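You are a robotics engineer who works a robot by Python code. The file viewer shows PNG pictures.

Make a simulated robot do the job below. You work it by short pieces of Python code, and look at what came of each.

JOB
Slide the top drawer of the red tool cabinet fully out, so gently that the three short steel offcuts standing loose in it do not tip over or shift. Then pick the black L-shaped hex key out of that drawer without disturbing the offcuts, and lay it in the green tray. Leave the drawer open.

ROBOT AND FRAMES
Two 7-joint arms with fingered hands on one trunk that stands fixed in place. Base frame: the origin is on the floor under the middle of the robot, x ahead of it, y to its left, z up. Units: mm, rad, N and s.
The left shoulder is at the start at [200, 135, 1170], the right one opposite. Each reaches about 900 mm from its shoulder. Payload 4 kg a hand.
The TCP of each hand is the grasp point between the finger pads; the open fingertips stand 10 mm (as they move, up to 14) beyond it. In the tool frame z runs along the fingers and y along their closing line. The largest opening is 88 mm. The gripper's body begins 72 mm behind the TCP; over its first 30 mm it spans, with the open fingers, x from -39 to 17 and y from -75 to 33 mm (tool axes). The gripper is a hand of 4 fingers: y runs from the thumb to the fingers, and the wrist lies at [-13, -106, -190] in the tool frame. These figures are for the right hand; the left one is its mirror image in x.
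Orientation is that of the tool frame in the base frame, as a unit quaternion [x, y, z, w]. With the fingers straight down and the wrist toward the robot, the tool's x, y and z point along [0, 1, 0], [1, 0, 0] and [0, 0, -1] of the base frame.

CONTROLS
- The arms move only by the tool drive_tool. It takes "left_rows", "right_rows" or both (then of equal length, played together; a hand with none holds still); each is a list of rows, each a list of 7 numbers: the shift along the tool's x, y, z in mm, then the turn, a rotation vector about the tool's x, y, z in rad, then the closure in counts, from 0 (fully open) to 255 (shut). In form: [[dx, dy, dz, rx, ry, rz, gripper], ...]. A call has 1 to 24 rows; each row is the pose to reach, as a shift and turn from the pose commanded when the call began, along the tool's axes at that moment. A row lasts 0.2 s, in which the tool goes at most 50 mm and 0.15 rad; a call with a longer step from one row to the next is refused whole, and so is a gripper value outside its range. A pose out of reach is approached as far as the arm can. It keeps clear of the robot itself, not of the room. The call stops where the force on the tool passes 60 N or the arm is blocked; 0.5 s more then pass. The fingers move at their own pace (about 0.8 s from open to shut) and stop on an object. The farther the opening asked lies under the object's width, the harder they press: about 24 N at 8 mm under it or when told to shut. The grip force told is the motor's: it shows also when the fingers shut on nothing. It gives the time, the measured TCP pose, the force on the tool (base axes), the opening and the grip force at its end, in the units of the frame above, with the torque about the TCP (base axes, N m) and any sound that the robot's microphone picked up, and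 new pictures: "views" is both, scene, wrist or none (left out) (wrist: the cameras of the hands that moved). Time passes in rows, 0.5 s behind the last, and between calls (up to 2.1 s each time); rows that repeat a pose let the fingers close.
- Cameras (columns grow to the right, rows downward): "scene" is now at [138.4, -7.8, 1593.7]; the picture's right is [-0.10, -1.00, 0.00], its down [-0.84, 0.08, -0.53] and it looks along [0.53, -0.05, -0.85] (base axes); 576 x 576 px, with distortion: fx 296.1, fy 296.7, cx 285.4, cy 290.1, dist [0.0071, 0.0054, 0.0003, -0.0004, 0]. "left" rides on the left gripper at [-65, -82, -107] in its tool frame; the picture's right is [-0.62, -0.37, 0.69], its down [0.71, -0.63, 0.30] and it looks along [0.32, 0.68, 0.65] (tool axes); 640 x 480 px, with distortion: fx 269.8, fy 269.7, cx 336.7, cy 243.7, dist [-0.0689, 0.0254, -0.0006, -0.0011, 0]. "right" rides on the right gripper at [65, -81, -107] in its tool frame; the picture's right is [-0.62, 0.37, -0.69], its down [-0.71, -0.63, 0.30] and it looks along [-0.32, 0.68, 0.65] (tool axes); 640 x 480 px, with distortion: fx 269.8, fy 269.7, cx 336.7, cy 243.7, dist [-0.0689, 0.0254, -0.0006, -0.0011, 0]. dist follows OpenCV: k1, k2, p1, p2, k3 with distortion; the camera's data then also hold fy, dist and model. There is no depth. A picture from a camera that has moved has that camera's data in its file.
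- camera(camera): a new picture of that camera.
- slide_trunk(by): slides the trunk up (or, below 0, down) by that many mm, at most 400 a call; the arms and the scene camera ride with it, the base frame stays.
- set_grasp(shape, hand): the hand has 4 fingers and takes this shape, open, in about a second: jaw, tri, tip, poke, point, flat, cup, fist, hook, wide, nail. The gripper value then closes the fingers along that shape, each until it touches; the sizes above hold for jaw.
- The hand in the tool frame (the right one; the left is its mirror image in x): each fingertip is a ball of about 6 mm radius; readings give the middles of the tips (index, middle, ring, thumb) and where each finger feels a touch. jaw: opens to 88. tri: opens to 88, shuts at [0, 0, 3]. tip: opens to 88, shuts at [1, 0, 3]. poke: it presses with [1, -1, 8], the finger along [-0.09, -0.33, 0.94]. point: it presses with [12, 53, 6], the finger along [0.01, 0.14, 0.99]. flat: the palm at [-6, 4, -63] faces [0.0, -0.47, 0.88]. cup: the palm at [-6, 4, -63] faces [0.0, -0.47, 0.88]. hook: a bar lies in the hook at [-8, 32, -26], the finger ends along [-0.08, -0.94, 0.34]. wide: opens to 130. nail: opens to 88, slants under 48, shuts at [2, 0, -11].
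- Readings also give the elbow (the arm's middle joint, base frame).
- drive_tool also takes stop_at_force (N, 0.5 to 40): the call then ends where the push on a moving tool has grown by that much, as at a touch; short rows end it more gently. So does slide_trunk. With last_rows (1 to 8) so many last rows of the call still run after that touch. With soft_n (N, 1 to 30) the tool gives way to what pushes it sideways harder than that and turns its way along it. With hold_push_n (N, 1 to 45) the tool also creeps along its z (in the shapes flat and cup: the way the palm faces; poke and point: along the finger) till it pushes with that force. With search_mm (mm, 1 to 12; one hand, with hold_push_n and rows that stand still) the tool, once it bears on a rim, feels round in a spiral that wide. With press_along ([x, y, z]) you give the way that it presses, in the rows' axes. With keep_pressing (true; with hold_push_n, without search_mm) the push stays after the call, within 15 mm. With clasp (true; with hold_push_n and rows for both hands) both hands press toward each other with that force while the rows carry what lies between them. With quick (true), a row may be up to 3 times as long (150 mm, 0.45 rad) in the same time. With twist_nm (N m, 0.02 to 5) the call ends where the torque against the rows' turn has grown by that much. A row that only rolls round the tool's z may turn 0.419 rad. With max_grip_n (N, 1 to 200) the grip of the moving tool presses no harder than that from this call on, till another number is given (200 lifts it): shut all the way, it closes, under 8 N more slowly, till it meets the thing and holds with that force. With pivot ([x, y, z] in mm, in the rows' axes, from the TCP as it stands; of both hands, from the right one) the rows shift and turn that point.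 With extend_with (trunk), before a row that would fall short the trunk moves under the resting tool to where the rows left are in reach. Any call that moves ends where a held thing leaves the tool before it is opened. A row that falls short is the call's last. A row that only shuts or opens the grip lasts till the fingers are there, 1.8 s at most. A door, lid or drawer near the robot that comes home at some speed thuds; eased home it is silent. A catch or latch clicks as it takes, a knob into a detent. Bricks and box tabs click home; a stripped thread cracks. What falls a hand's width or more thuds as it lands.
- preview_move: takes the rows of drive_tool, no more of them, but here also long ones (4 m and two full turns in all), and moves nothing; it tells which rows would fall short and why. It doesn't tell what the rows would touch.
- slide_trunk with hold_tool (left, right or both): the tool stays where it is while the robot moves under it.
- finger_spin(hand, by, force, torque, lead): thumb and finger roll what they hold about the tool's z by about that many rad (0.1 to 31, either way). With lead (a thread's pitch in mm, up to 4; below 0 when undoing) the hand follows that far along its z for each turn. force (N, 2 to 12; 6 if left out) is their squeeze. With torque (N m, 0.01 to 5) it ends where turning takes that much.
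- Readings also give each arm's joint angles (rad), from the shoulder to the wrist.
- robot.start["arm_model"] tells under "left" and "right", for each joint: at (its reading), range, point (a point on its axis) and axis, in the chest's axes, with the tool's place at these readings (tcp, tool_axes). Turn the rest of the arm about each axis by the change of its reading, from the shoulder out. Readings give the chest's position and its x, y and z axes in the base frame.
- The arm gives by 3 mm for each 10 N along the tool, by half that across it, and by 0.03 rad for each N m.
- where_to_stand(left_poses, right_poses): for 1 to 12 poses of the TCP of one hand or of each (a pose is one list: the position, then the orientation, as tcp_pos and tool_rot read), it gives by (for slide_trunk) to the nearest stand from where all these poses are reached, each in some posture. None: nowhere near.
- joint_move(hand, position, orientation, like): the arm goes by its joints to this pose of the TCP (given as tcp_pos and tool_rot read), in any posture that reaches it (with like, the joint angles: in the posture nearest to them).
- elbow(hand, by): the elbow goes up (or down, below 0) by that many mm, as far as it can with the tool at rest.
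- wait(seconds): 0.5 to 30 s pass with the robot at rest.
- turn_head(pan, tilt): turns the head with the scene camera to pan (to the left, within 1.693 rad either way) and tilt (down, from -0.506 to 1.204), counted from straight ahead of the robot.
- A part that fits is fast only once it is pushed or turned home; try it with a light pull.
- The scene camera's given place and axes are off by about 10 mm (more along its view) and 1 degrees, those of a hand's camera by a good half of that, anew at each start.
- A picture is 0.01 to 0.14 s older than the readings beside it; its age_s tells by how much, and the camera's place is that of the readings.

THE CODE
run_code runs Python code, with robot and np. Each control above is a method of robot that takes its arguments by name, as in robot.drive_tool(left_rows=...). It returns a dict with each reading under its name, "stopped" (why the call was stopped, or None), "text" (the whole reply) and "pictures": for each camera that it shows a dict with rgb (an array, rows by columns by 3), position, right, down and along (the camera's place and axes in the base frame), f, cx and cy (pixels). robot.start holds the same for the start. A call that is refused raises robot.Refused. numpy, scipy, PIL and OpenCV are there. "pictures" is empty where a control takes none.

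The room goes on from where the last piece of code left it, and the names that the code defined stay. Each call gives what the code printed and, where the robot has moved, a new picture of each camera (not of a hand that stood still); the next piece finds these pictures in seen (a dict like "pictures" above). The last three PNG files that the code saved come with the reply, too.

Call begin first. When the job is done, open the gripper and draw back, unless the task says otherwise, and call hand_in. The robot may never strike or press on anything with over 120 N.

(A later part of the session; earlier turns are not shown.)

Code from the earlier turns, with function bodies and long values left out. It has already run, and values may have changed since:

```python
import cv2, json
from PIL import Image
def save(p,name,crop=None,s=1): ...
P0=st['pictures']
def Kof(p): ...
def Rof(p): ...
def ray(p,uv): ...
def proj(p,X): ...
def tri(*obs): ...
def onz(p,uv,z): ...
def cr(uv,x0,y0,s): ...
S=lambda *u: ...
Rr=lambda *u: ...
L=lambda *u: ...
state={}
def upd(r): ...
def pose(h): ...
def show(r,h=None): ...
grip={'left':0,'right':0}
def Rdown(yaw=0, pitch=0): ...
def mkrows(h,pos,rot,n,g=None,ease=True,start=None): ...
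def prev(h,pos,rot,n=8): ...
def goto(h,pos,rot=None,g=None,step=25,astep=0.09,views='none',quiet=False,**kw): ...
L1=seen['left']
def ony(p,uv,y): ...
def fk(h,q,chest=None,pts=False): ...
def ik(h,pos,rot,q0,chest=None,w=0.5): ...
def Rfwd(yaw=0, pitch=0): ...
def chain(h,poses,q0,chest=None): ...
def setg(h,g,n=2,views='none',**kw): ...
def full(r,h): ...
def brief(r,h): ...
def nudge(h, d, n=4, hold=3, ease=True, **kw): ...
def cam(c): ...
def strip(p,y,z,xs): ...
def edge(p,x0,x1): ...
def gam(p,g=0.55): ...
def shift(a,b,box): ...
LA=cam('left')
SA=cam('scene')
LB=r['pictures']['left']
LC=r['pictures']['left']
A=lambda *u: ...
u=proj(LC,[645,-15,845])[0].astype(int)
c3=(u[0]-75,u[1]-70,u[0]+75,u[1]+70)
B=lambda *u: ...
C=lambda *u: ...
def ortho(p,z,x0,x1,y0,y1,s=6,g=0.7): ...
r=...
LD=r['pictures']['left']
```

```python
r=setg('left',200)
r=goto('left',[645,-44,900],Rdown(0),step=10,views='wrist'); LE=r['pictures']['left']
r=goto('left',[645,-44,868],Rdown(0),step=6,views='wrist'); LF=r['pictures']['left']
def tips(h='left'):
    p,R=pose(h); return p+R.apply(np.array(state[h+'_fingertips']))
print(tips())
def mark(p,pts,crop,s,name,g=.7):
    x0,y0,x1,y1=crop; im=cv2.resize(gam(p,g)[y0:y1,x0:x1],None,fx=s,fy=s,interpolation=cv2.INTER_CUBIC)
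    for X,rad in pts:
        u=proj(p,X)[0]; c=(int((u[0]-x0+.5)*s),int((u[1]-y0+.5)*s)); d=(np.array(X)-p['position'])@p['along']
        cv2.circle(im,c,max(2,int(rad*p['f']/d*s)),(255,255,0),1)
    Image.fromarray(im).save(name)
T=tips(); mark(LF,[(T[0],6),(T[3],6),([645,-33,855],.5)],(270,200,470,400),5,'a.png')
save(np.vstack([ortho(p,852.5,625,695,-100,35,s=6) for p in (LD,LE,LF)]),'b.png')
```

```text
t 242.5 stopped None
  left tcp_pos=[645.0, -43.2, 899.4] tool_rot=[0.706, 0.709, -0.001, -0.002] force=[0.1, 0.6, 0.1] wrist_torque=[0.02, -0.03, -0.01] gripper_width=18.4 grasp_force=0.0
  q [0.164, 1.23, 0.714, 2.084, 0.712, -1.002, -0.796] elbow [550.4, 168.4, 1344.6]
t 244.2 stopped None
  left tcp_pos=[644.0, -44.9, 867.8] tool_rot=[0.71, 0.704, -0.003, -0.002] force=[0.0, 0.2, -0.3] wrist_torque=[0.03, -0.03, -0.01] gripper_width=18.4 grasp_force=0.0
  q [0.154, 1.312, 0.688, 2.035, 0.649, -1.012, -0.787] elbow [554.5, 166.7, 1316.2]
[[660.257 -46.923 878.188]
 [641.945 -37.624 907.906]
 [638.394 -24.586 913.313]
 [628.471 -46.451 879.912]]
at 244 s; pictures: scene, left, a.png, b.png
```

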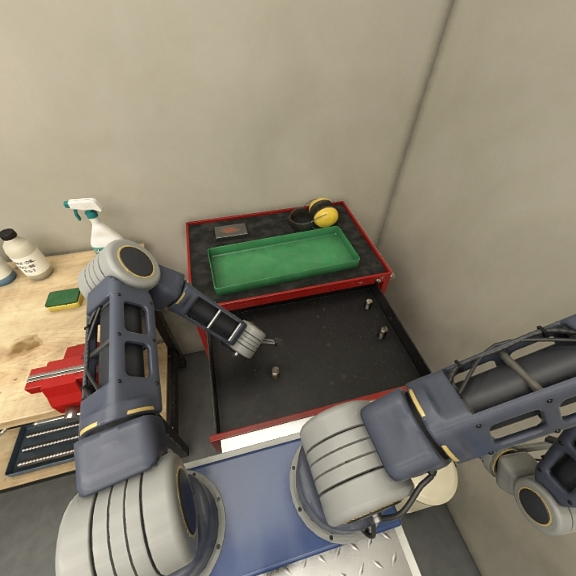

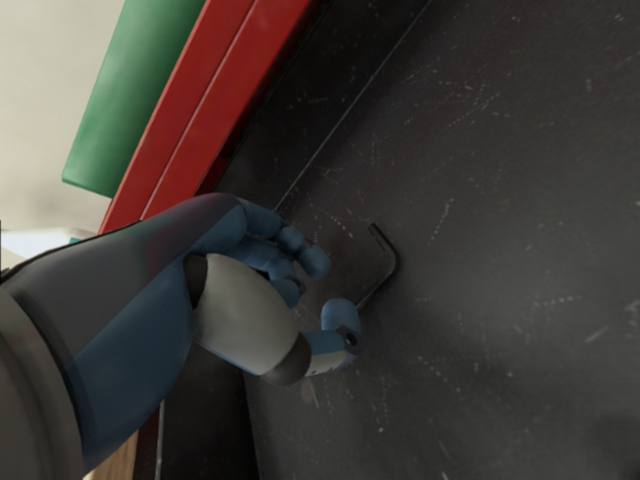

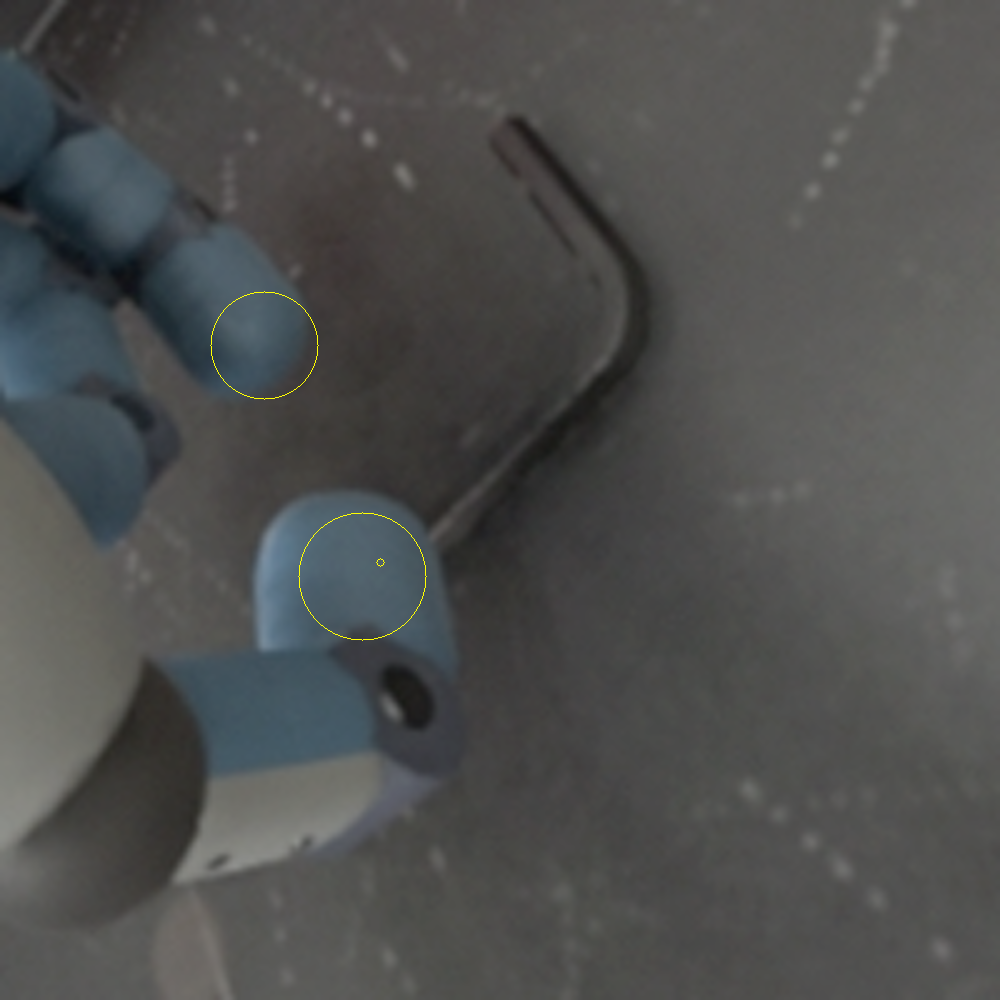

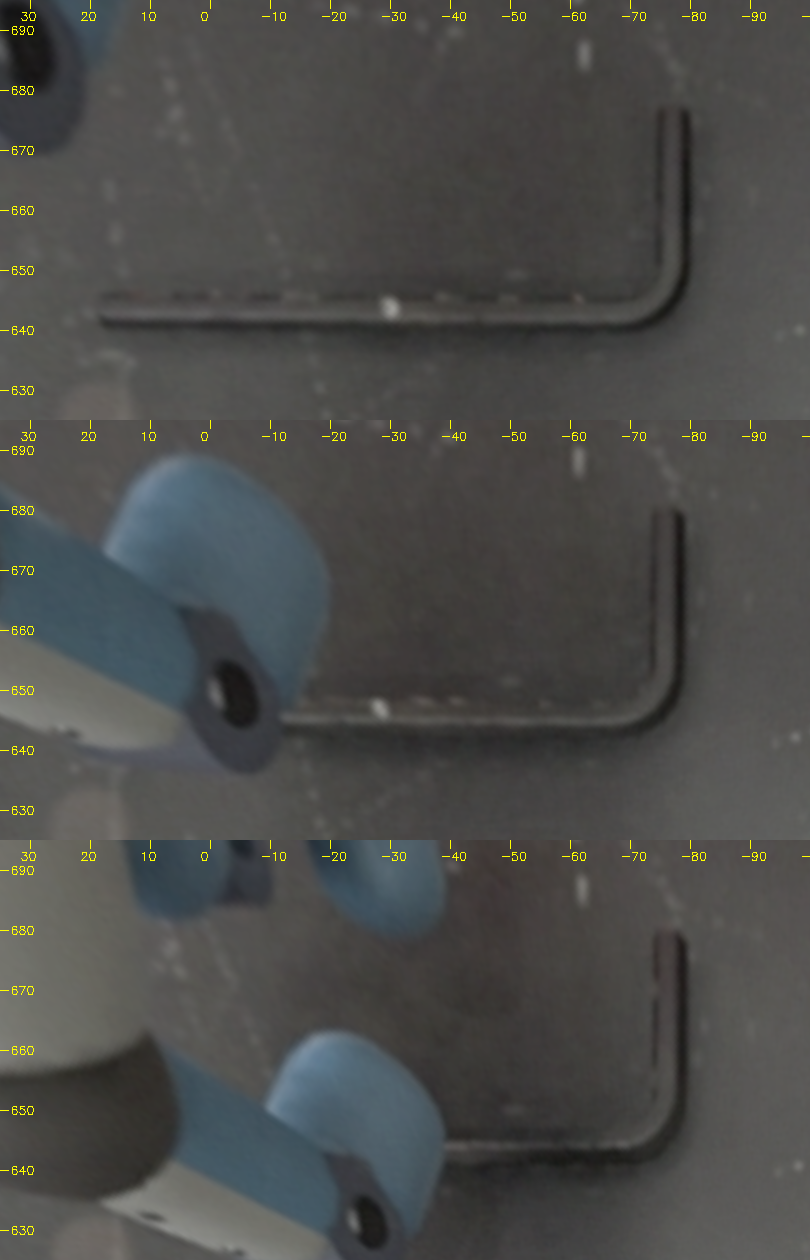

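```python
r=goto('left',[644.5,-42,852],Rdown(0),step=3,stop_at_force=3)
print(tips())
r=robot.drive_tool(left_rows=[[0,0,0,0,0,0,200]]*8,hold_push_n=3,views='wrist'); full(r,'left'); LG=r['pictures']['left']
T=tips(); print(T); mark(LG,[(T[0],6),(T[3],6)],(270,200,470,400),5,'a.png')
```

```text
t 245.7 stopped None
  left tcp_pos=[645.9, -42.3, 852.2] tool_rot=[0.706, 0.708, 0.001, 0.001] force=[-0.6, 0.3, 0.0] wrist_torque=[-0.06, -0.01, -0.05] gripper_width=18.4 grasp_force=0.1
  q [0.147, 1.353, 0.667, 2.011, 0.614, -1.025, -0.764] elbow [561.0, 165.9, 1300.8]
[[662.076 -44.154 862.746]
 [643.366 -35.107 892.293]
 [639.614 -22.118 897.682]
 [630.271 -44.044 864.156]]
t 247.6 stopped: None
left_tcp_pos: [644.1, -42.4, 846.6]
left_tool_rot: [0.706, 0.708, 0.001, 0.002]
left_force: [0.3, 0.1, 3.4]
left_mean force: [0.1, 0.3, 1.15]
left_wrist_torque: [-0.03, -0.06, -0.02]
left_gripper_width: 19.8
left_grasp_force: 0.1
left_shape: nail
left_fingertips: [[-2.2, 14.0, -10.9], [7.2, -2.4, -40.1], [20.2, -6.1, -45.5], [-1.7, -15.6, -12.0]]
left_touch: [[-5.2, 12.1, -5.5], -, -, -]
left_joint angles: [0.143, 1.365, 0.661, 2.0, 0.604, -1.025, -0.757]
left_elbow: [557.3, 166.0, 1294.8]
left joints allow a turn about the tool's z of: [4.189, -4.887]
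[[658.06  -44.545 857.562]
 [641.509 -35.15  886.679]
 [637.75  -22.153 892.045]
 [628.454 -44.127 858.536]]
at 248 s; pictures: scene, left, a.png
```

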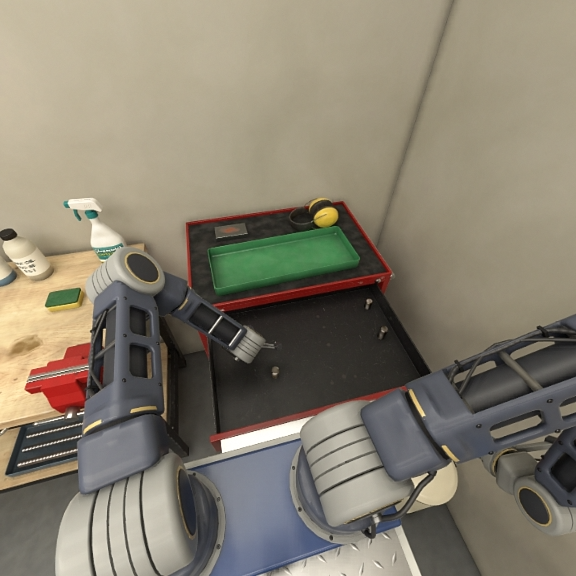

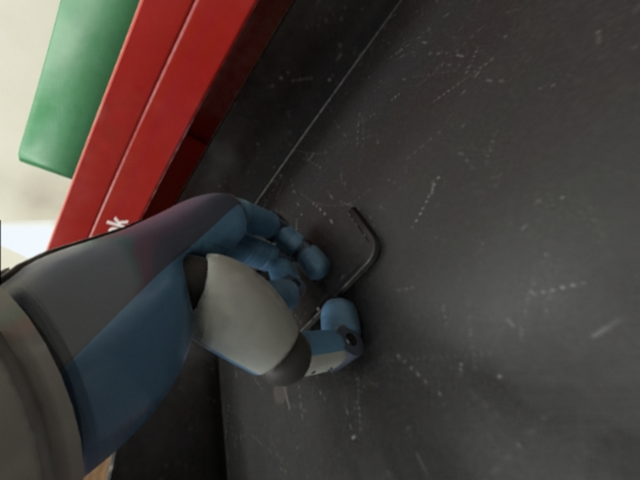

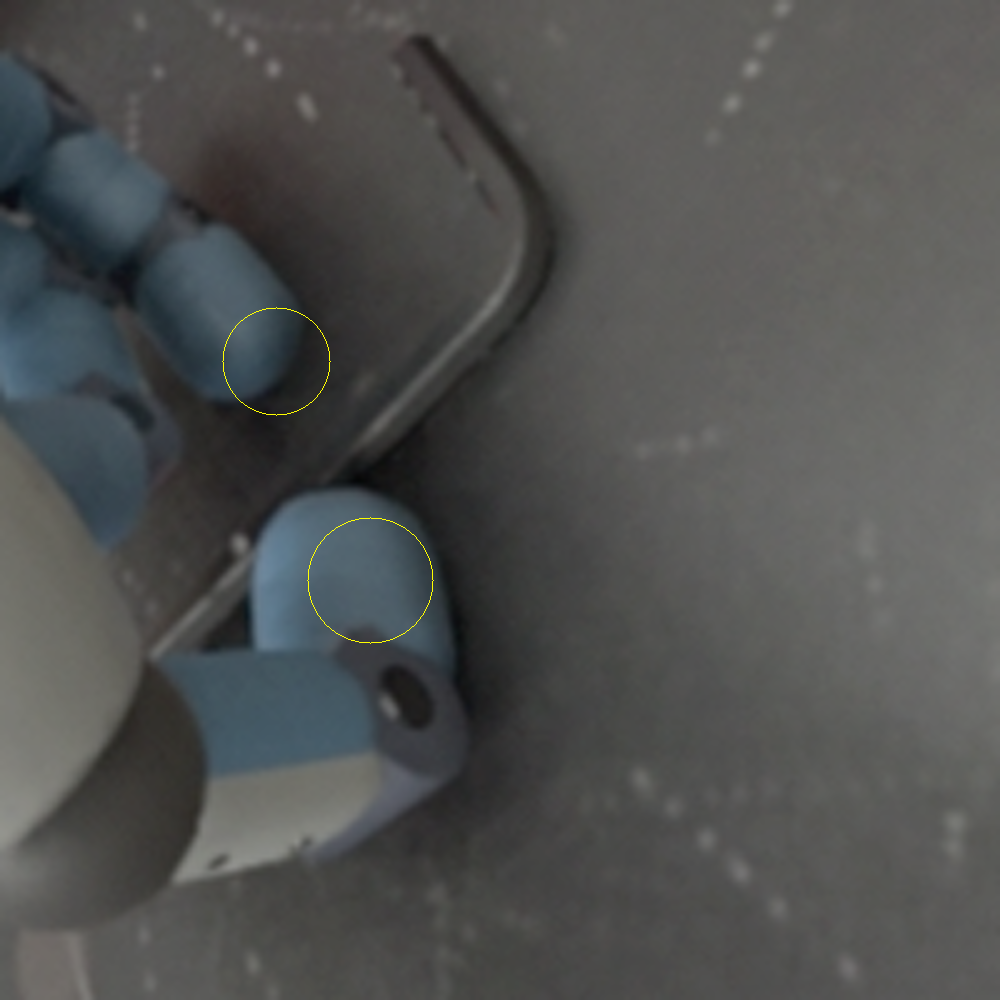

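```python
r=robot.drive_tool(left_rows=[[0,0,0,0,0,0,255]]*8,hold_push_n=3,max_grip_n=5,views='wrist'); grip['left']=255; full(r,'left'); LH=r['pictures']['left']
T=tips(); print(T); mark(LH,[],(270,200,470,400),5,'a.png')
```

```text
t 249.7 stopped: None
left_tcp_pos: [645.0, -42.2, 847.5]
left_tool_rot: [0.706, 0.708, 0.001, 0.002]
left_force: [0.2, -1.2, 3.6]
left_mean force: [0.46, -0.17, 2.61]
left_wrist_torque: [-0.04, -0.02, -0.03]
left_gripper_width: 2.0
left_grasp_force: 4.8
left_shape: nail
left_fingertips: [[-4.8, 3.1, -10.8], [7.1, -3.0, -46.4], [21.1, -6.1, -52.1], [-1.8, -11.1, -11.8]]
left_touch: [[-3.1, 3.2, -7.4], -, -, [-1.9, -5.3, -8.5]]
left_joint angles: [0.145, 1.365, 0.66, 2.0, 0.602, -1.025, -0.757]
left_elbow: [557.3, 166.0, 1294.8]
left joints allow a turn about the tool's z of: [4.189, -4.887]
[[648.068 -46.976 858.32 ]
 [641.783 -35.043 893.877]
 [638.619 -21.044 899.544]
 [633.855 -44.015 859.255]]
at 250 s; pictures: scene, left, a.png
```

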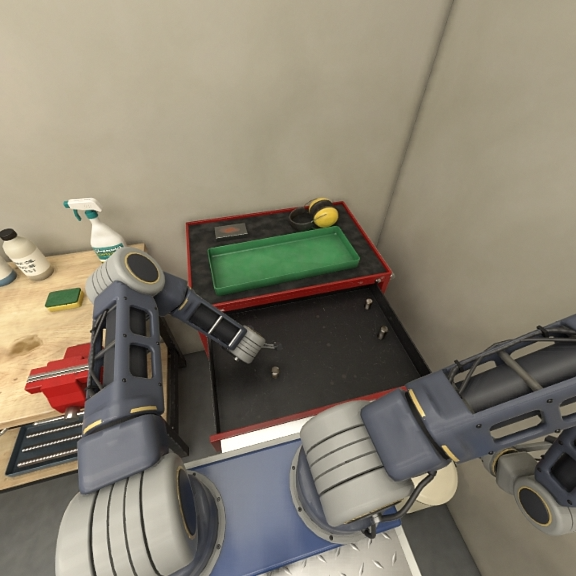

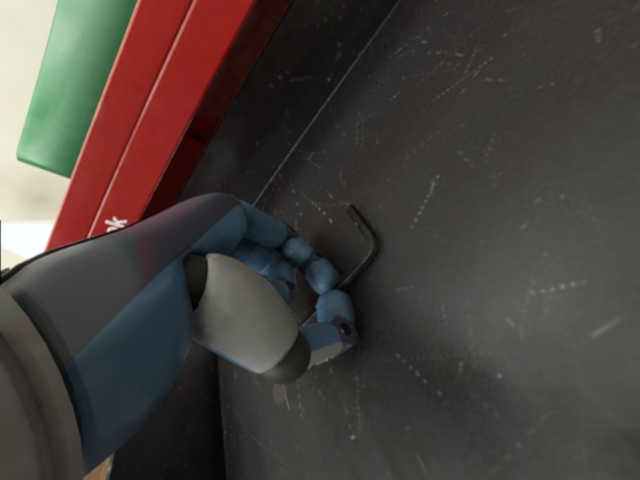

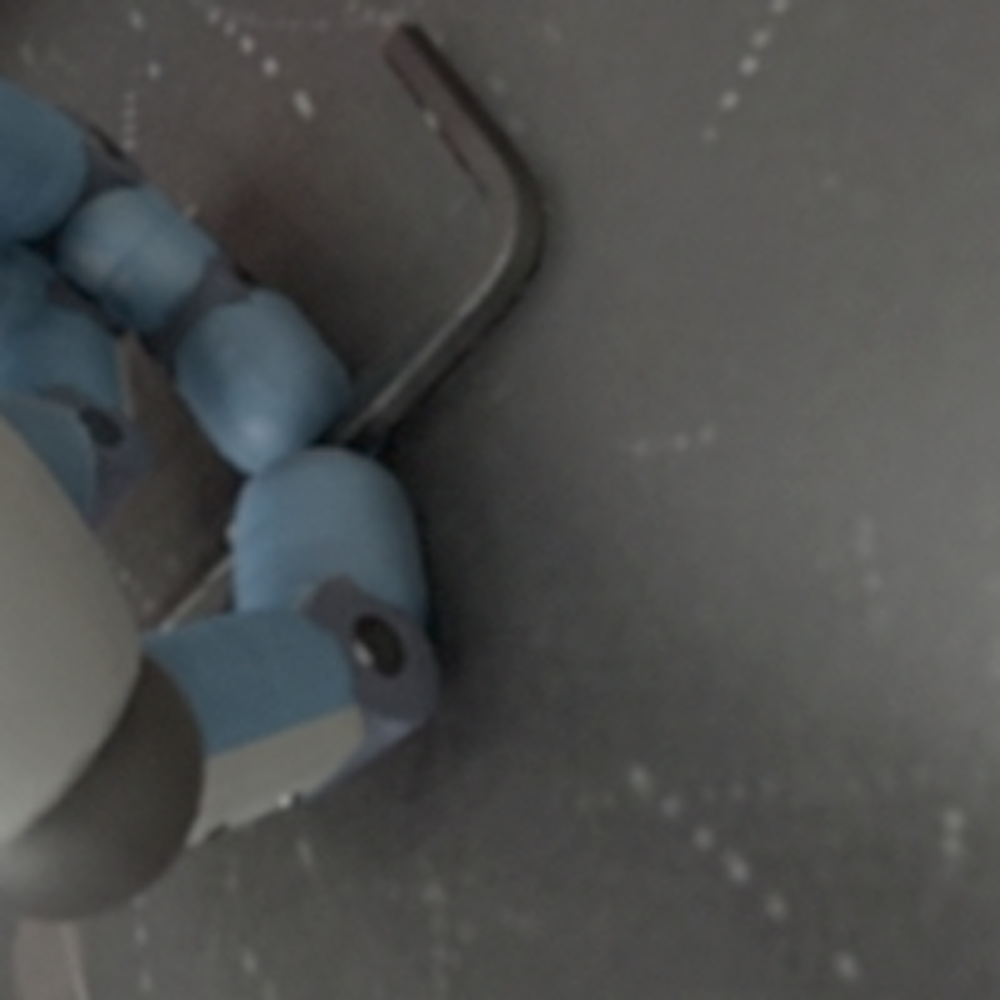

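```python
r=robot.drive_tool(left_rows=[[0,0,-z,0,0,0,255] for z in (2,5,9,13,16,16,16)],views='wrist'); full(r,'left'); LI=r['pictures']['left']
mark(LI,[],(270,200,470,400),5,'a.png')
```

```text
t 251.3 stopped: None
left_tcp_pos: [645.2, -42.4, 860.7]
left_tool_rot: [0.706, 0.708, 0.001, 0.001]
left_force: [-0.9, 0.3, 0.1]
left_mean force: [0.32, 0.26, 0.09]
left_wrist_torque: [0.02, -0.03, 0.01]
left_gripper_width: 0.4
left_grasp_force: 5.1
left_shape: nail
left_fingertips: [[-4.8, 3.1, -10.8], [6.8, -1.9, -48.3], [21.1, -4.2, -54.3], [-2.3, -9.8, -11.9]]
left_touch: [[-1.8, -0.8, -7.1], -, -, [-1.2, -6.1, -8.4]]
left_joint angles: [0.148, 1.325, 0.67, 2.028, 0.628, -1.019, -0.761]
left_elbow: [556.9, 166.7, 1307.2]
left joints allow a turn about the tool's z of: [4.189, -5.585]
at 251 s; pictures: scene, left, a.png
```

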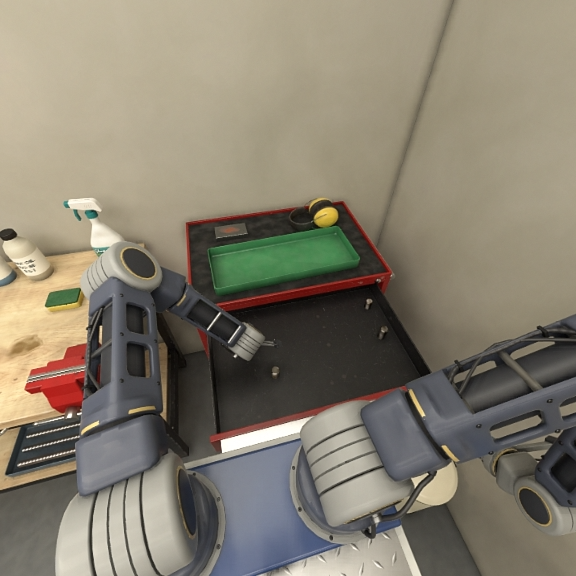

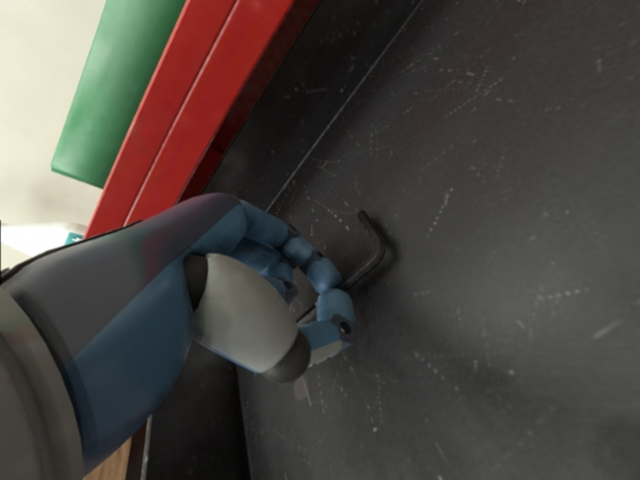

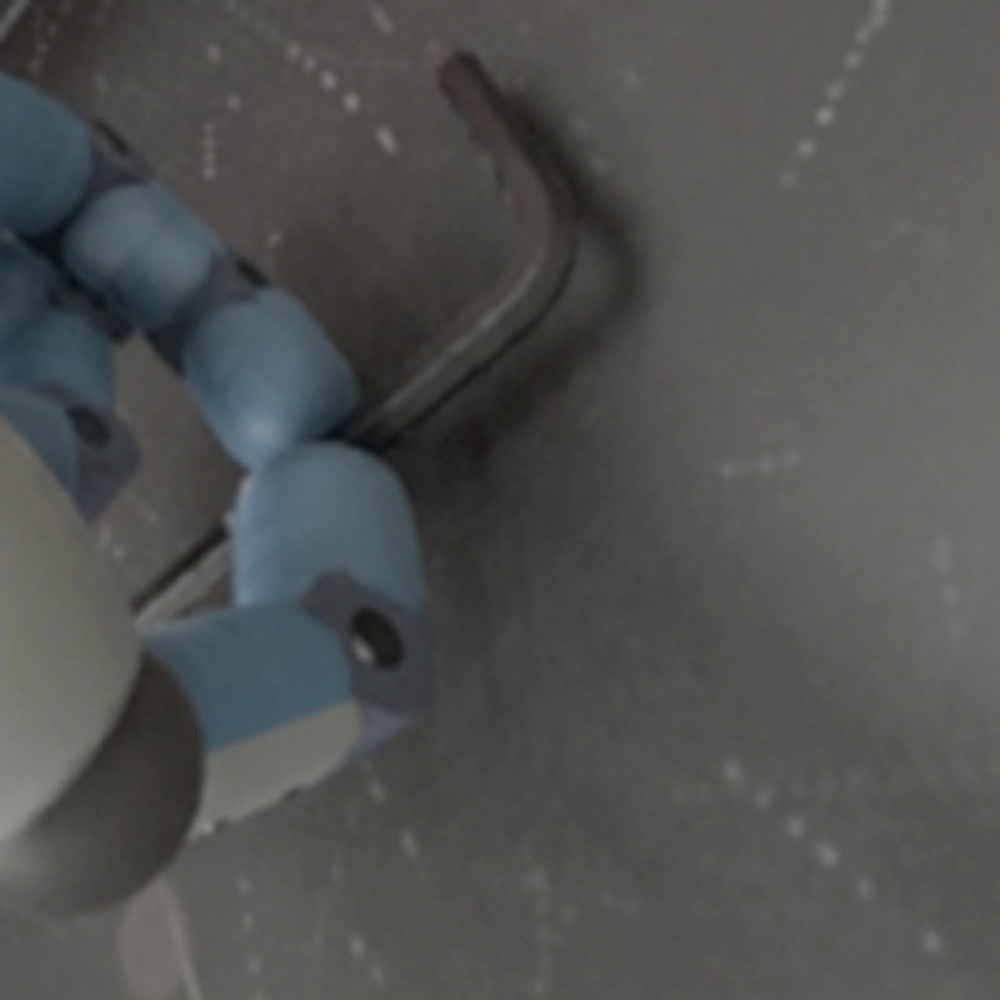

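```python
r=robot.drive_tool(left_rows=[[0,0,-z,0,0,0,255] for z in (2,5,9,13,16,16,16)],views='wrist'); full(r,'left'); LJ=r['pictures']['left']
r=robot.wait(seconds=5); full(r,'left'); LK=cam('left')
save(np.hstack([gam(p,.7)[190:370,280:410] for p in (LI,LJ,LK)]),'a.png',s=4)
```

```text
t 252.8 stopped: None
left_tcp_pos: [645.0, -41.8, 876.2]
left_tool_rot: [0.706, 0.708, 0.0, 0.002]
left_force: [0.2, 1.1, -1.2]
left_mean force: [-0.04, 0.04, 0.23]
left_wrist_torque: [0.0, -0.01, -0.01]
left_gripper_width: 0.0
left_grasp_force: 5.1
left_shape: nail
left_fingertips: [[-4.8, 3.1, -10.8], [6.8, -1.9, -48.3], [21.1, -4.2, -54.3], [-2.3, -9.8, -11.9]]
left_touch: [[-2.4, -0.7, -6.3], -, -, [-2.0, -6.0, -8.0]]
left_joint angles: [0.15, 1.279, 0.682, 2.056, 0.66, -1.011, -0.764]
left_elbow: [554.7, 167.0, 1324.5]
left joints allow a turn about the tool's z of: [4.189, -5.585]
t 257.8 stopped: None
left_tcp_pos: [645.0, -41.8, 876.0]
left_tool_rot: [0.706, 0.708, 0.001, 0.001]
left_force: [-0.7, -0.5, -0.5]
left_mean force: [-0.01, -0.05, -0.19]
left_wrist_torque: [-0.01, -0.01, 0.05]
left_gripper_width: 0.1
left_grasp_force: 5.0
left_shape: nail
left_fingertips: [[-2.8, 2.7, -9.9], [6.8, -1.9, -48.3], [21.1, -4.2, -54.3], [-2.3, -9.8, -11.9]]
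left_touch: [[-0.7, -0.8, -7.3], -, -, [-1.6, -6.2, -7.8]]
left_joint angles: [0.15, 1.281, 0.682, 2.056, 0.66, -1.011, -0.764]
left_elbow: [552.5, 162.4, 1322.9]
at 258 s; pictures: scene, left, a.png
```

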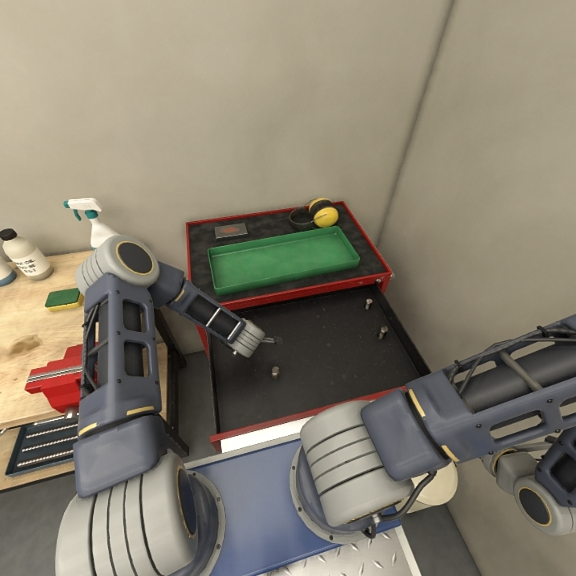

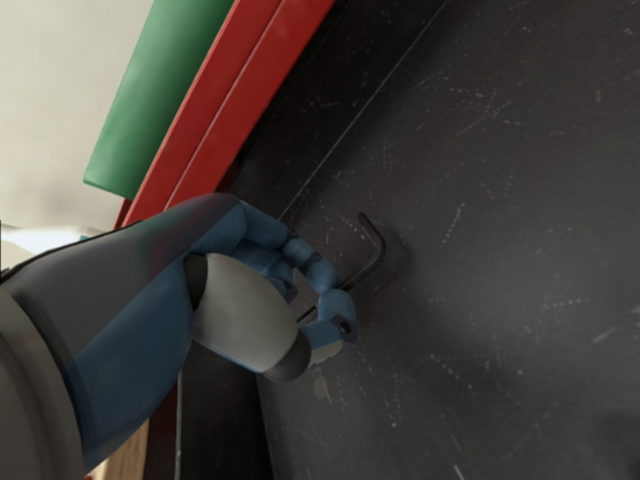

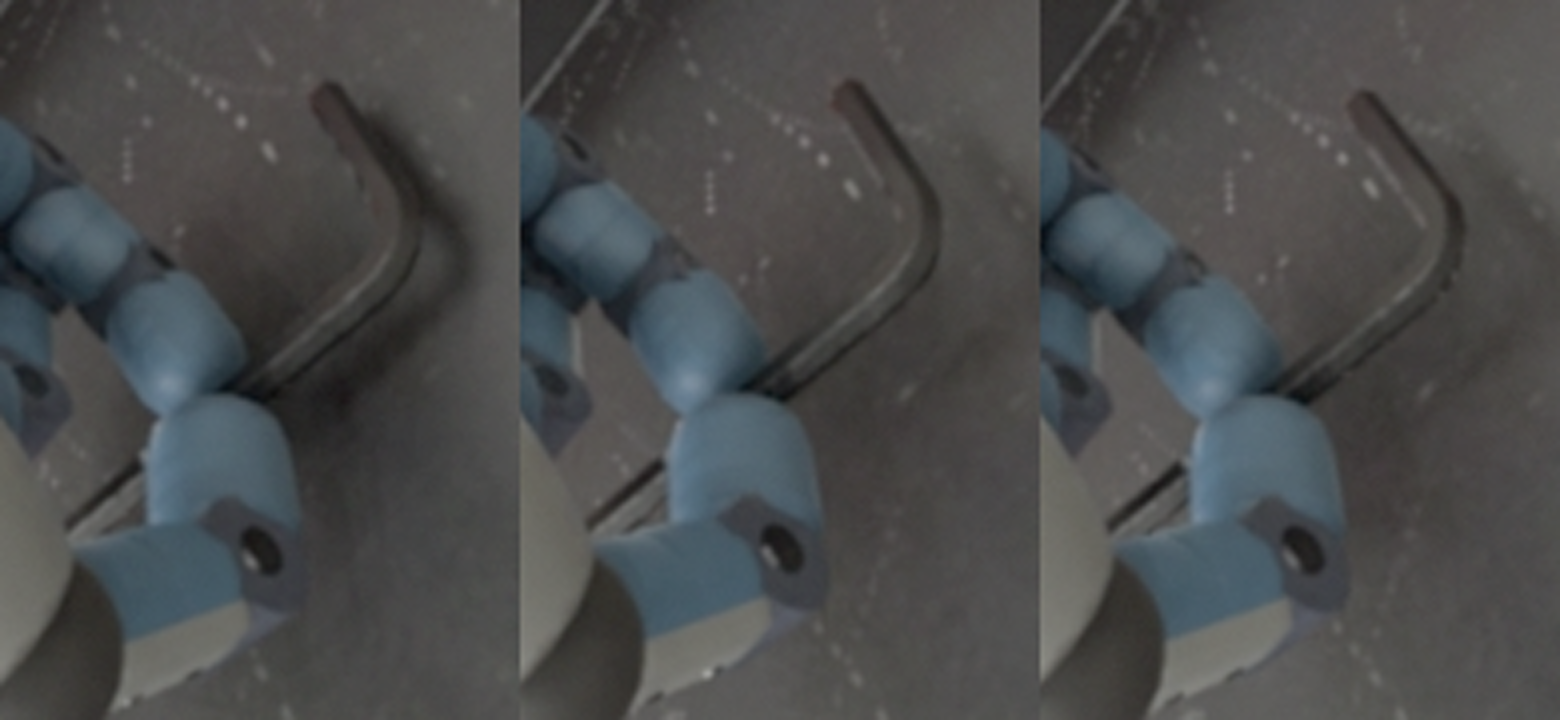

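```python
Bb=lambda *u:(LB,cr(u,0,0,1.6))
print('BL top',tri(Bb(390,241),(LC,(228,95)),L(183,368)))
print('FL top',tri(Bb(427,333),(LC,(248,139)),L(343,496),(L1,(285,134))))
print('BL floor',tri(Bb(422,253),(LC,(251,106)),L(221,381)))
print('cab BL',tri(Bb(366,238),(LC,(217,109)),L(64,361)))
for z in (975,1020):
    print(z,[onz(P0['scene'],S(*u)[1],z).round() for u in [(192,404),(178,236),(768,188),(848,343),(203,437),(838,382)]])
prev('left',[645,-42,1070],Rdown(0))
prev('left',[880,-60,1070],Rdown(0))
prev('left',[880,-60,985],Rdown(0))
```

```text
BL top (array([ 971.9,   40.9, 1003.7]), [2.1, 0.7, 1.7])
FL top (array([ 781.4,   33.2, 1003.6]), [3.4, 1.0, 2.0, 4.3])
BL floor (array([969.3,  33.2, 971.1]), [0.9, 1.7, 1.1])
cab BL (array([1195.1,  115. ,  971.7]), [0.9, 2.0, 1.2])
975 [array([809.,  38., 975.]), array([1006.,   43.,  975.]), array([1021., -460.,  975.]), array([ 825., -465.,  975.]), array([774.,  31., 975.]), array([ 784., -444.,  975.])]
1020 [array([ 760.,   35., 1020.]), array([ 943.,   40., 1020.]), array([ 957., -427., 1020.]), array([ 775., -432., 1020.]), array([ 728.,   28., 1020.]), array([ 737., -412., 1020.])]
every row is in reach
left fingertips at the last pose, as now bent (base frame): [[647.0, -45.0, 1082.0], [642.0, -35.0, 1119.0], [640.0, -21.0, 1125.0], [634.0, -44.0, 1083.0]]
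every row is in reach
left fingertips at the last pose, as now bent (base frame): [[882.0, -63.0, 1084.0], [877.0, -53.0, 1121.0], [875.0, -39.0, 1127.0], [869.0, -62.0, 1085.0]]
every row is in reach
left fingertips at the last pose, as now bent (base frame): [[883.0, -63.0, 999.0], [877.0, -53.0, 1036.0], [875.0, -39.0, 1042.0], [870.0, -62.0, 1000.0]]
at 258 s; pictures: scene
```

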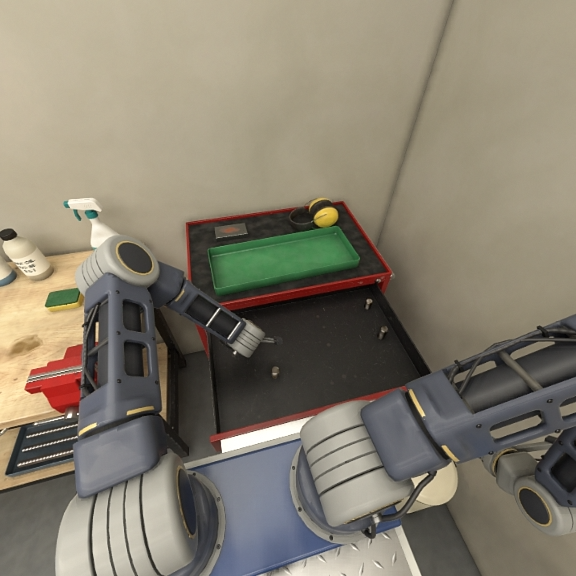

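```python
r=nudge('left',[10,0,190],n=16,hold=0,views='wrist'); full(r,'left'); LM=r['pictures']['left']
save(np.hstack([gam(p,.7)[190:370,280:410] for p in (LK,LM)]),'a.png',s=4)
```

```text
t 261.4 [654.2, -42.3, 1068.2] F [-0.9, 0.0, -0.9] T [0.01, 0.03, -0.01] w 0.1 5.1 | None []
t 261.4 stopped: None
left_tcp_pos: [654.2, -42.3, 1068.2]
left_tool_rot: [0.706, 0.708, 0.0, 0.002]
left_force: [-0.9, 0.0, -0.9]
left_wrist_torque: [0.01, 0.03, -0.01]
left_gripper_width: 0.1
left_grasp_force: 5.1
left_shape: nail
left_fingertips: [[-2.8, 2.7, -9.9], [6.8, -1.9, -48.3], [21.1, -4.2, -54.3], [-2.3, -9.8, -11.9]]
left_touch: [[-0.9, -1.3, -6.5], -, -, [-0.8, -5.7, -8.4]]
left_joint angles: [0.26, 0.764, 0.88, 2.173, 1.166, -0.787, -1.054]
left_elbow: [464.7, 176.5, 1493.5]
left joints allow a turn about the tool's z of: [4.189, -5.585]
at 261 s; pictures: scene, left, a.png
```

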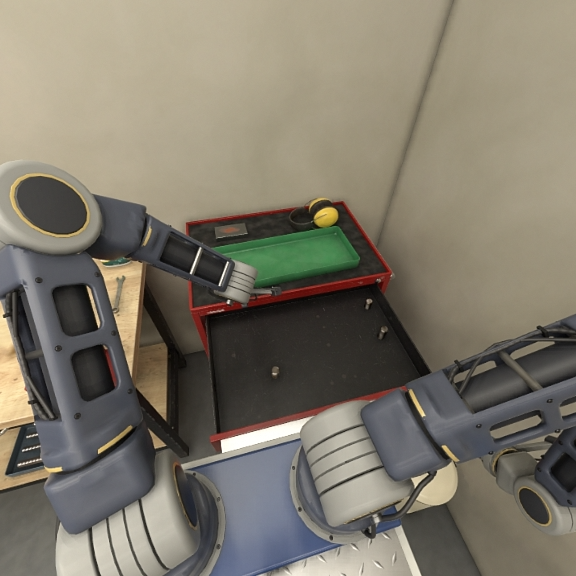

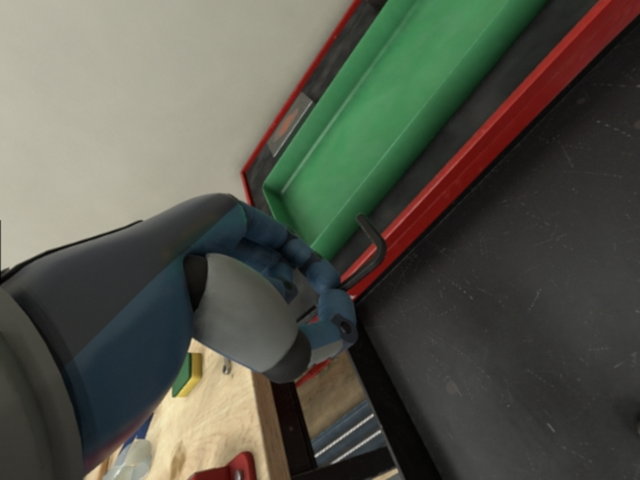

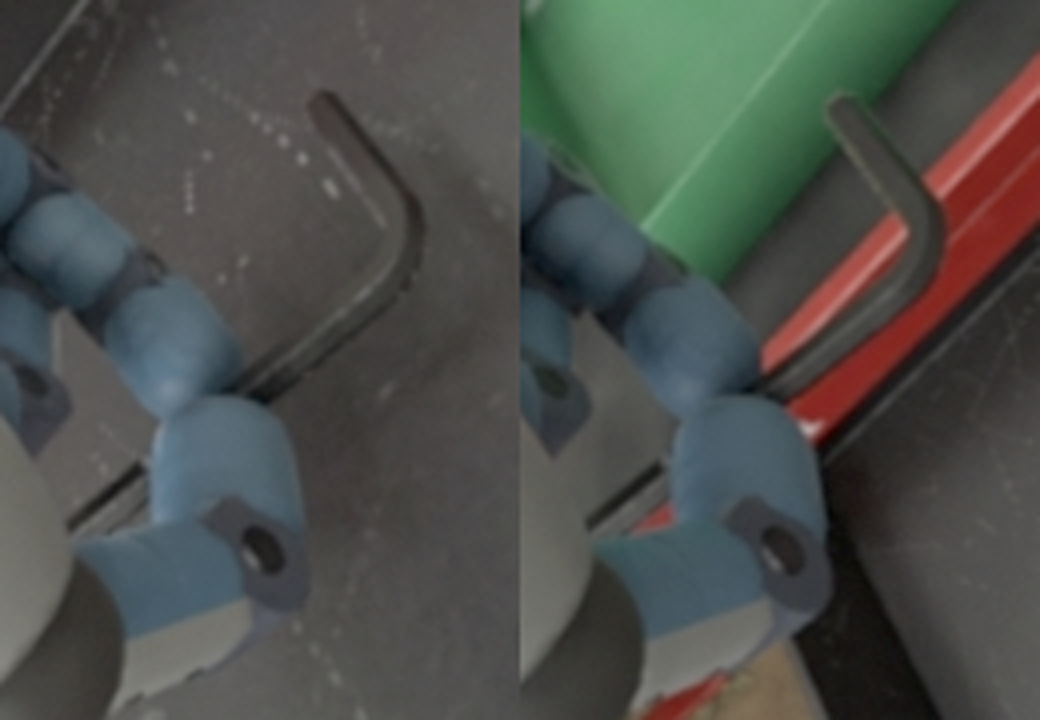

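```python
r=nudge('left',[212,-55,-10],n=18,hold=0,views='wrist'); LN=r['pictures']['left']
if not r['stopped']:
    r=nudge('left',[0,0,-60],n=10,hold=0,views='wrist'); full(r,'left'); LO=r['pictures']['left']
    save(np.hstack([gam(p,.7)[190:370,280:410] for p in (LN,LO)]),'a.png',s=4)
```

```text
t 265.4 [866.3, -96.4, 1057.5] F [-0.4, -0.1, -0.1] T [-0.05, -0.01, 0.01] w 0.1 5.1 | None []
t 267.7 [865.8, -96.9, 998.6] F [-0.6, -0.1, -0.7] T [0.0, -0.04, 0.0] w 0.1 5.0 | None []
t 267.7 stopped: None
left_tcp_pos: [865.8, -96.9, 998.6]
left_tool_rot: [0.706, 0.708, 0.003, 0.004]
left_force: [-0.6, -0.1, -0.7]
left_wrist_torque: [0.0, -0.04, 0.0]
left_gripper_width: 0.1
left_grasp_force: 5.0
left_shape: nail
left_fingertips: [[-2.8, 2.7, -9.9], [6.8, -1.9, -48.3], [21.1, -4.2, -54.3], [-2.3, -9.8, -11.9]]
left_touch: [[-0.7, -2.0, -7.1], -, -, [-1.7, -5.6, -8.3]]
left_joint angles: [-0.002, 1.237, 0.738, 1.213, 1.491, -0.696, -1.742]
left_elbow: [549.2, 110.5, 1340.5]
left joints allow a turn about the tool's z of: [0.698, -1.047]
at 268 s; pictures: scene, left, a.png
```

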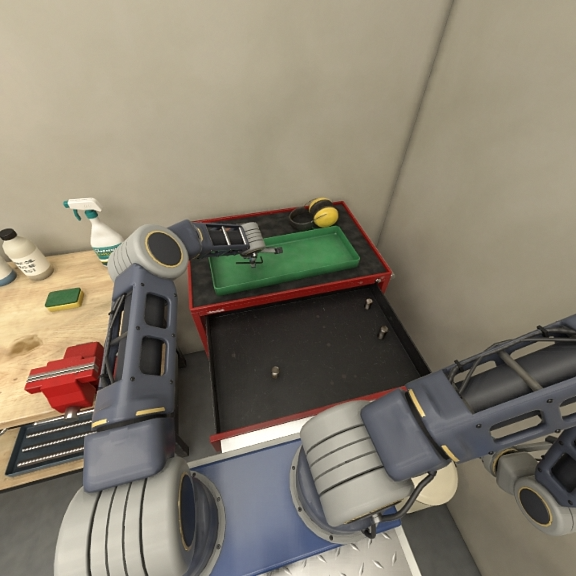

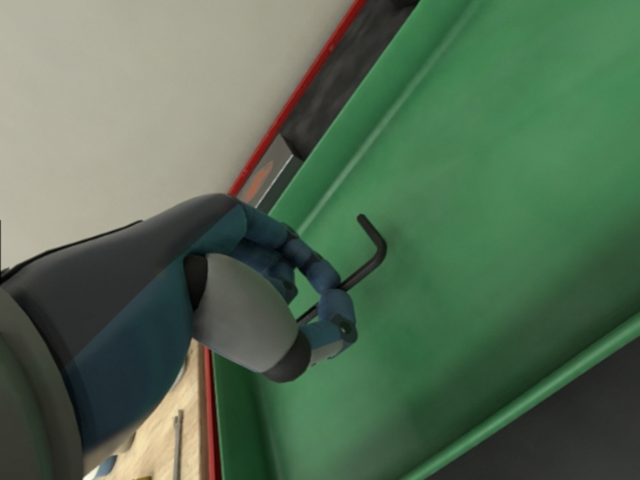

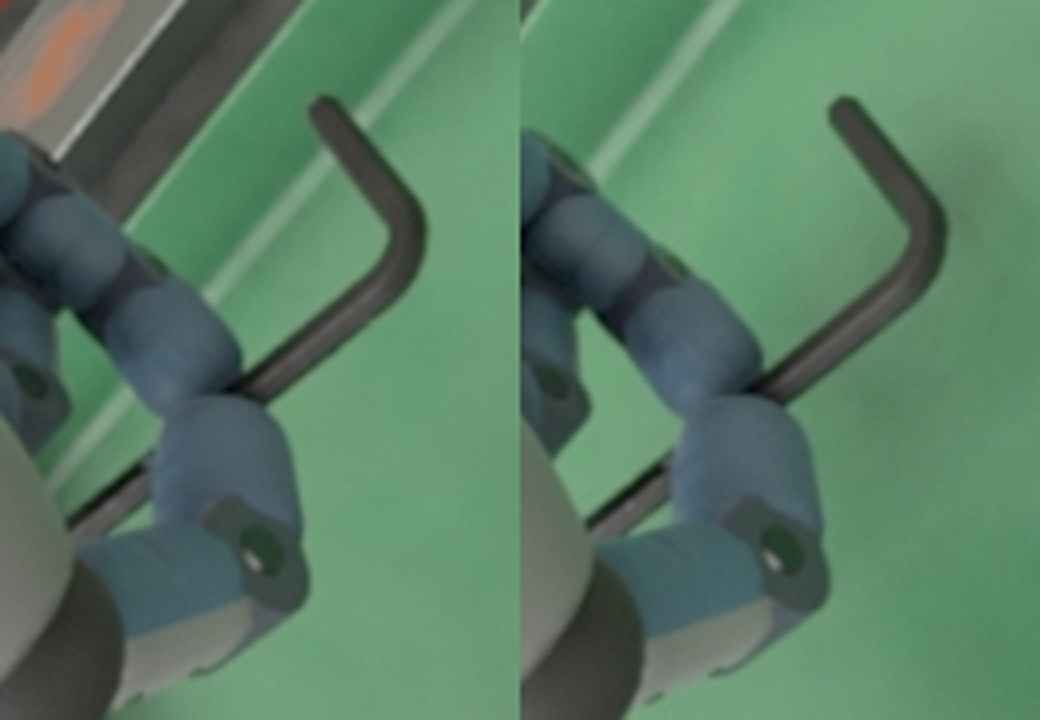

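```python
r=nudge('left',[0,0,-16],n=6,hold=0,stop_at_force=2.0)
if not r['stopped']:
    r=robot.drive_tool(left_rows=[[0,0,1.0*i,0,0,0,255] for i in range(1,25)],stop_at_force=2.0,views='wrist'); full(r,'left')
LP=cam('left'); mark(LP,[],(270,200,470,400),5,'a.png')
```

```text
t 269.2 [867.1, -96.4, 982.4] F [0.0, -0.3, 0.2] T [-0.01, 0.0, 0.05] w 0.1 5.0 | None []
t 274.9 stopped: stopped in row 24 (left hand): the force on the tool changed by as much as was asked; the commanded pose now lies on the row's line, as far along as the tool got
left_tcp_pos: [867.1, -97.1, 959.7]
left_tool_rot: [0.706, 0.708, 0.003, 0.004]
left_force: [0.9, -0.4, 0.4]
left_wrist_torque: [0.0, 0.01, 0.02]
left_gripper_width: 0.1
left_grasp_force: 5.3
left_shape: nail
left_fingertips: [[-3.5, 1.3, -11.4], [6.8, -1.9, -48.3], [21.1, -4.2, -54.3], [-0.7, -11.3, -11.9]]
left_touch: [[-0.9, -1.9, -7.4], -, -, [-0.9, -5.2, -9.1]]
left_joint angles: [-0.016, 1.309, 0.723, 1.18, 1.419, -0.674, -1.691]
left_elbow: [553.3, 105.1, 1313.4]
left joints allow a turn about the tool's z of: [0.524, -0.873]
stopped in row 24 (left hand): the force on the tool changed by as much as was asked; the commanded pose now lies on the row's line, as far along as the tool got
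at 275 s; pictures: scene, left, a.png
```

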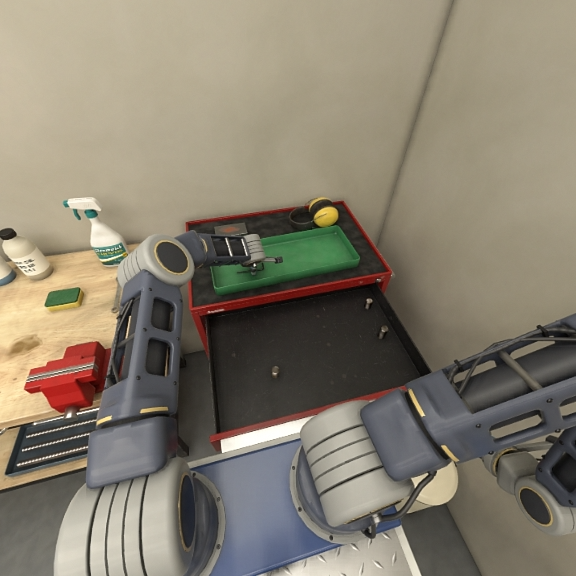

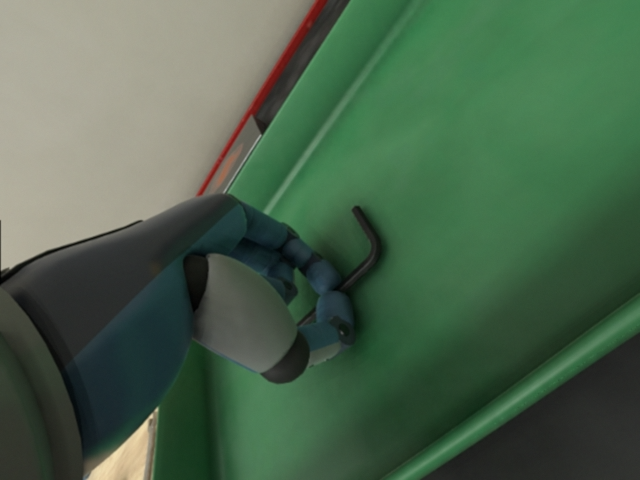

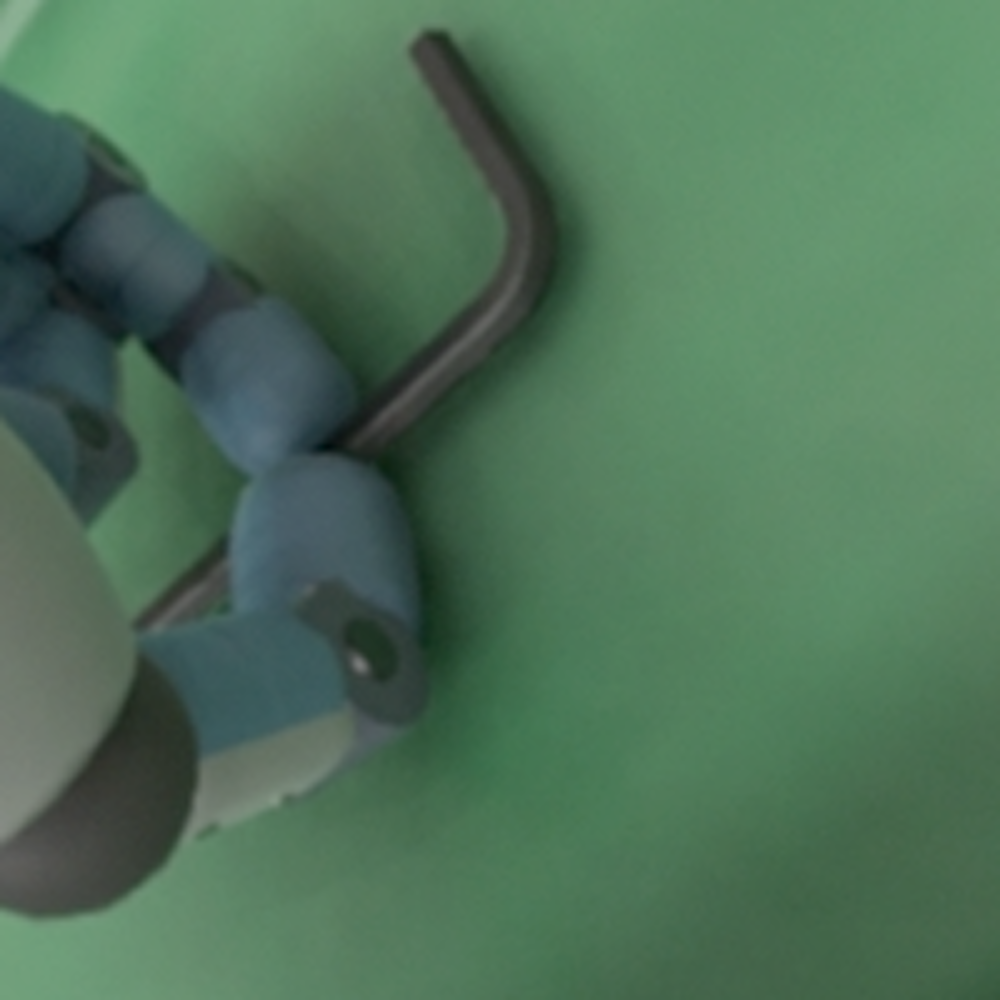

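```python
r=robot.drive_tool(left_rows=[[0,0,-0.5,0,0,0,g] for g in (245,235,225,215,205,195,190,190,190)]); grip['left']=190; full(r,'left')
r=nudge('left',[0,0,25],n=8,hold=0)
r=nudge('left',[0,0,110],n=10,hold=0,views='wrist'); LQ=r['pictures']['left']
```

```text
t 277.0 stopped: None
left_tcp_pos: [865.3, -97.7, 959.4]
left_tool_rot: [0.706, 0.708, 0.003, 0.004]
left_force: [-0.2, -0.8, -0.2]
left_mean force: [-0.01, 0.03, -0.02]
left_wrist_torque: [0.0, -0.02, 0.02]
left_gripper_width: 22.9
left_grasp_force: 0.1
left_shape: nail
left_fingertips: [[-2.3, 17.3, -10.3], [6.9, -3.6, -40.1], [21.6, -6.1, -46.8], [-2.0, -18.4, -12.0]]
left_joint angles: [-0.014, 1.306, 0.721, 1.187, 1.417, -0.672, -1.686]
left_elbow: [553.6, 104.7, 1312.9]
left joints allow a turn about the tool's z of: [0.524, -0.873]
t 278.9 [866.4, -97.2, 984.1] F [-0.1, 0.0, -0.4] T [0.0, -0.02, 0.01] w 22.9 0.0 | None []
t 281.2 [866.0, -96.2, 1096.3] F [0.7, -0.5, -0.4] T [-0.01, 0.04, -0.02] w 22.9 0.0 | None []
at 281 s; pictures: scene, left
```

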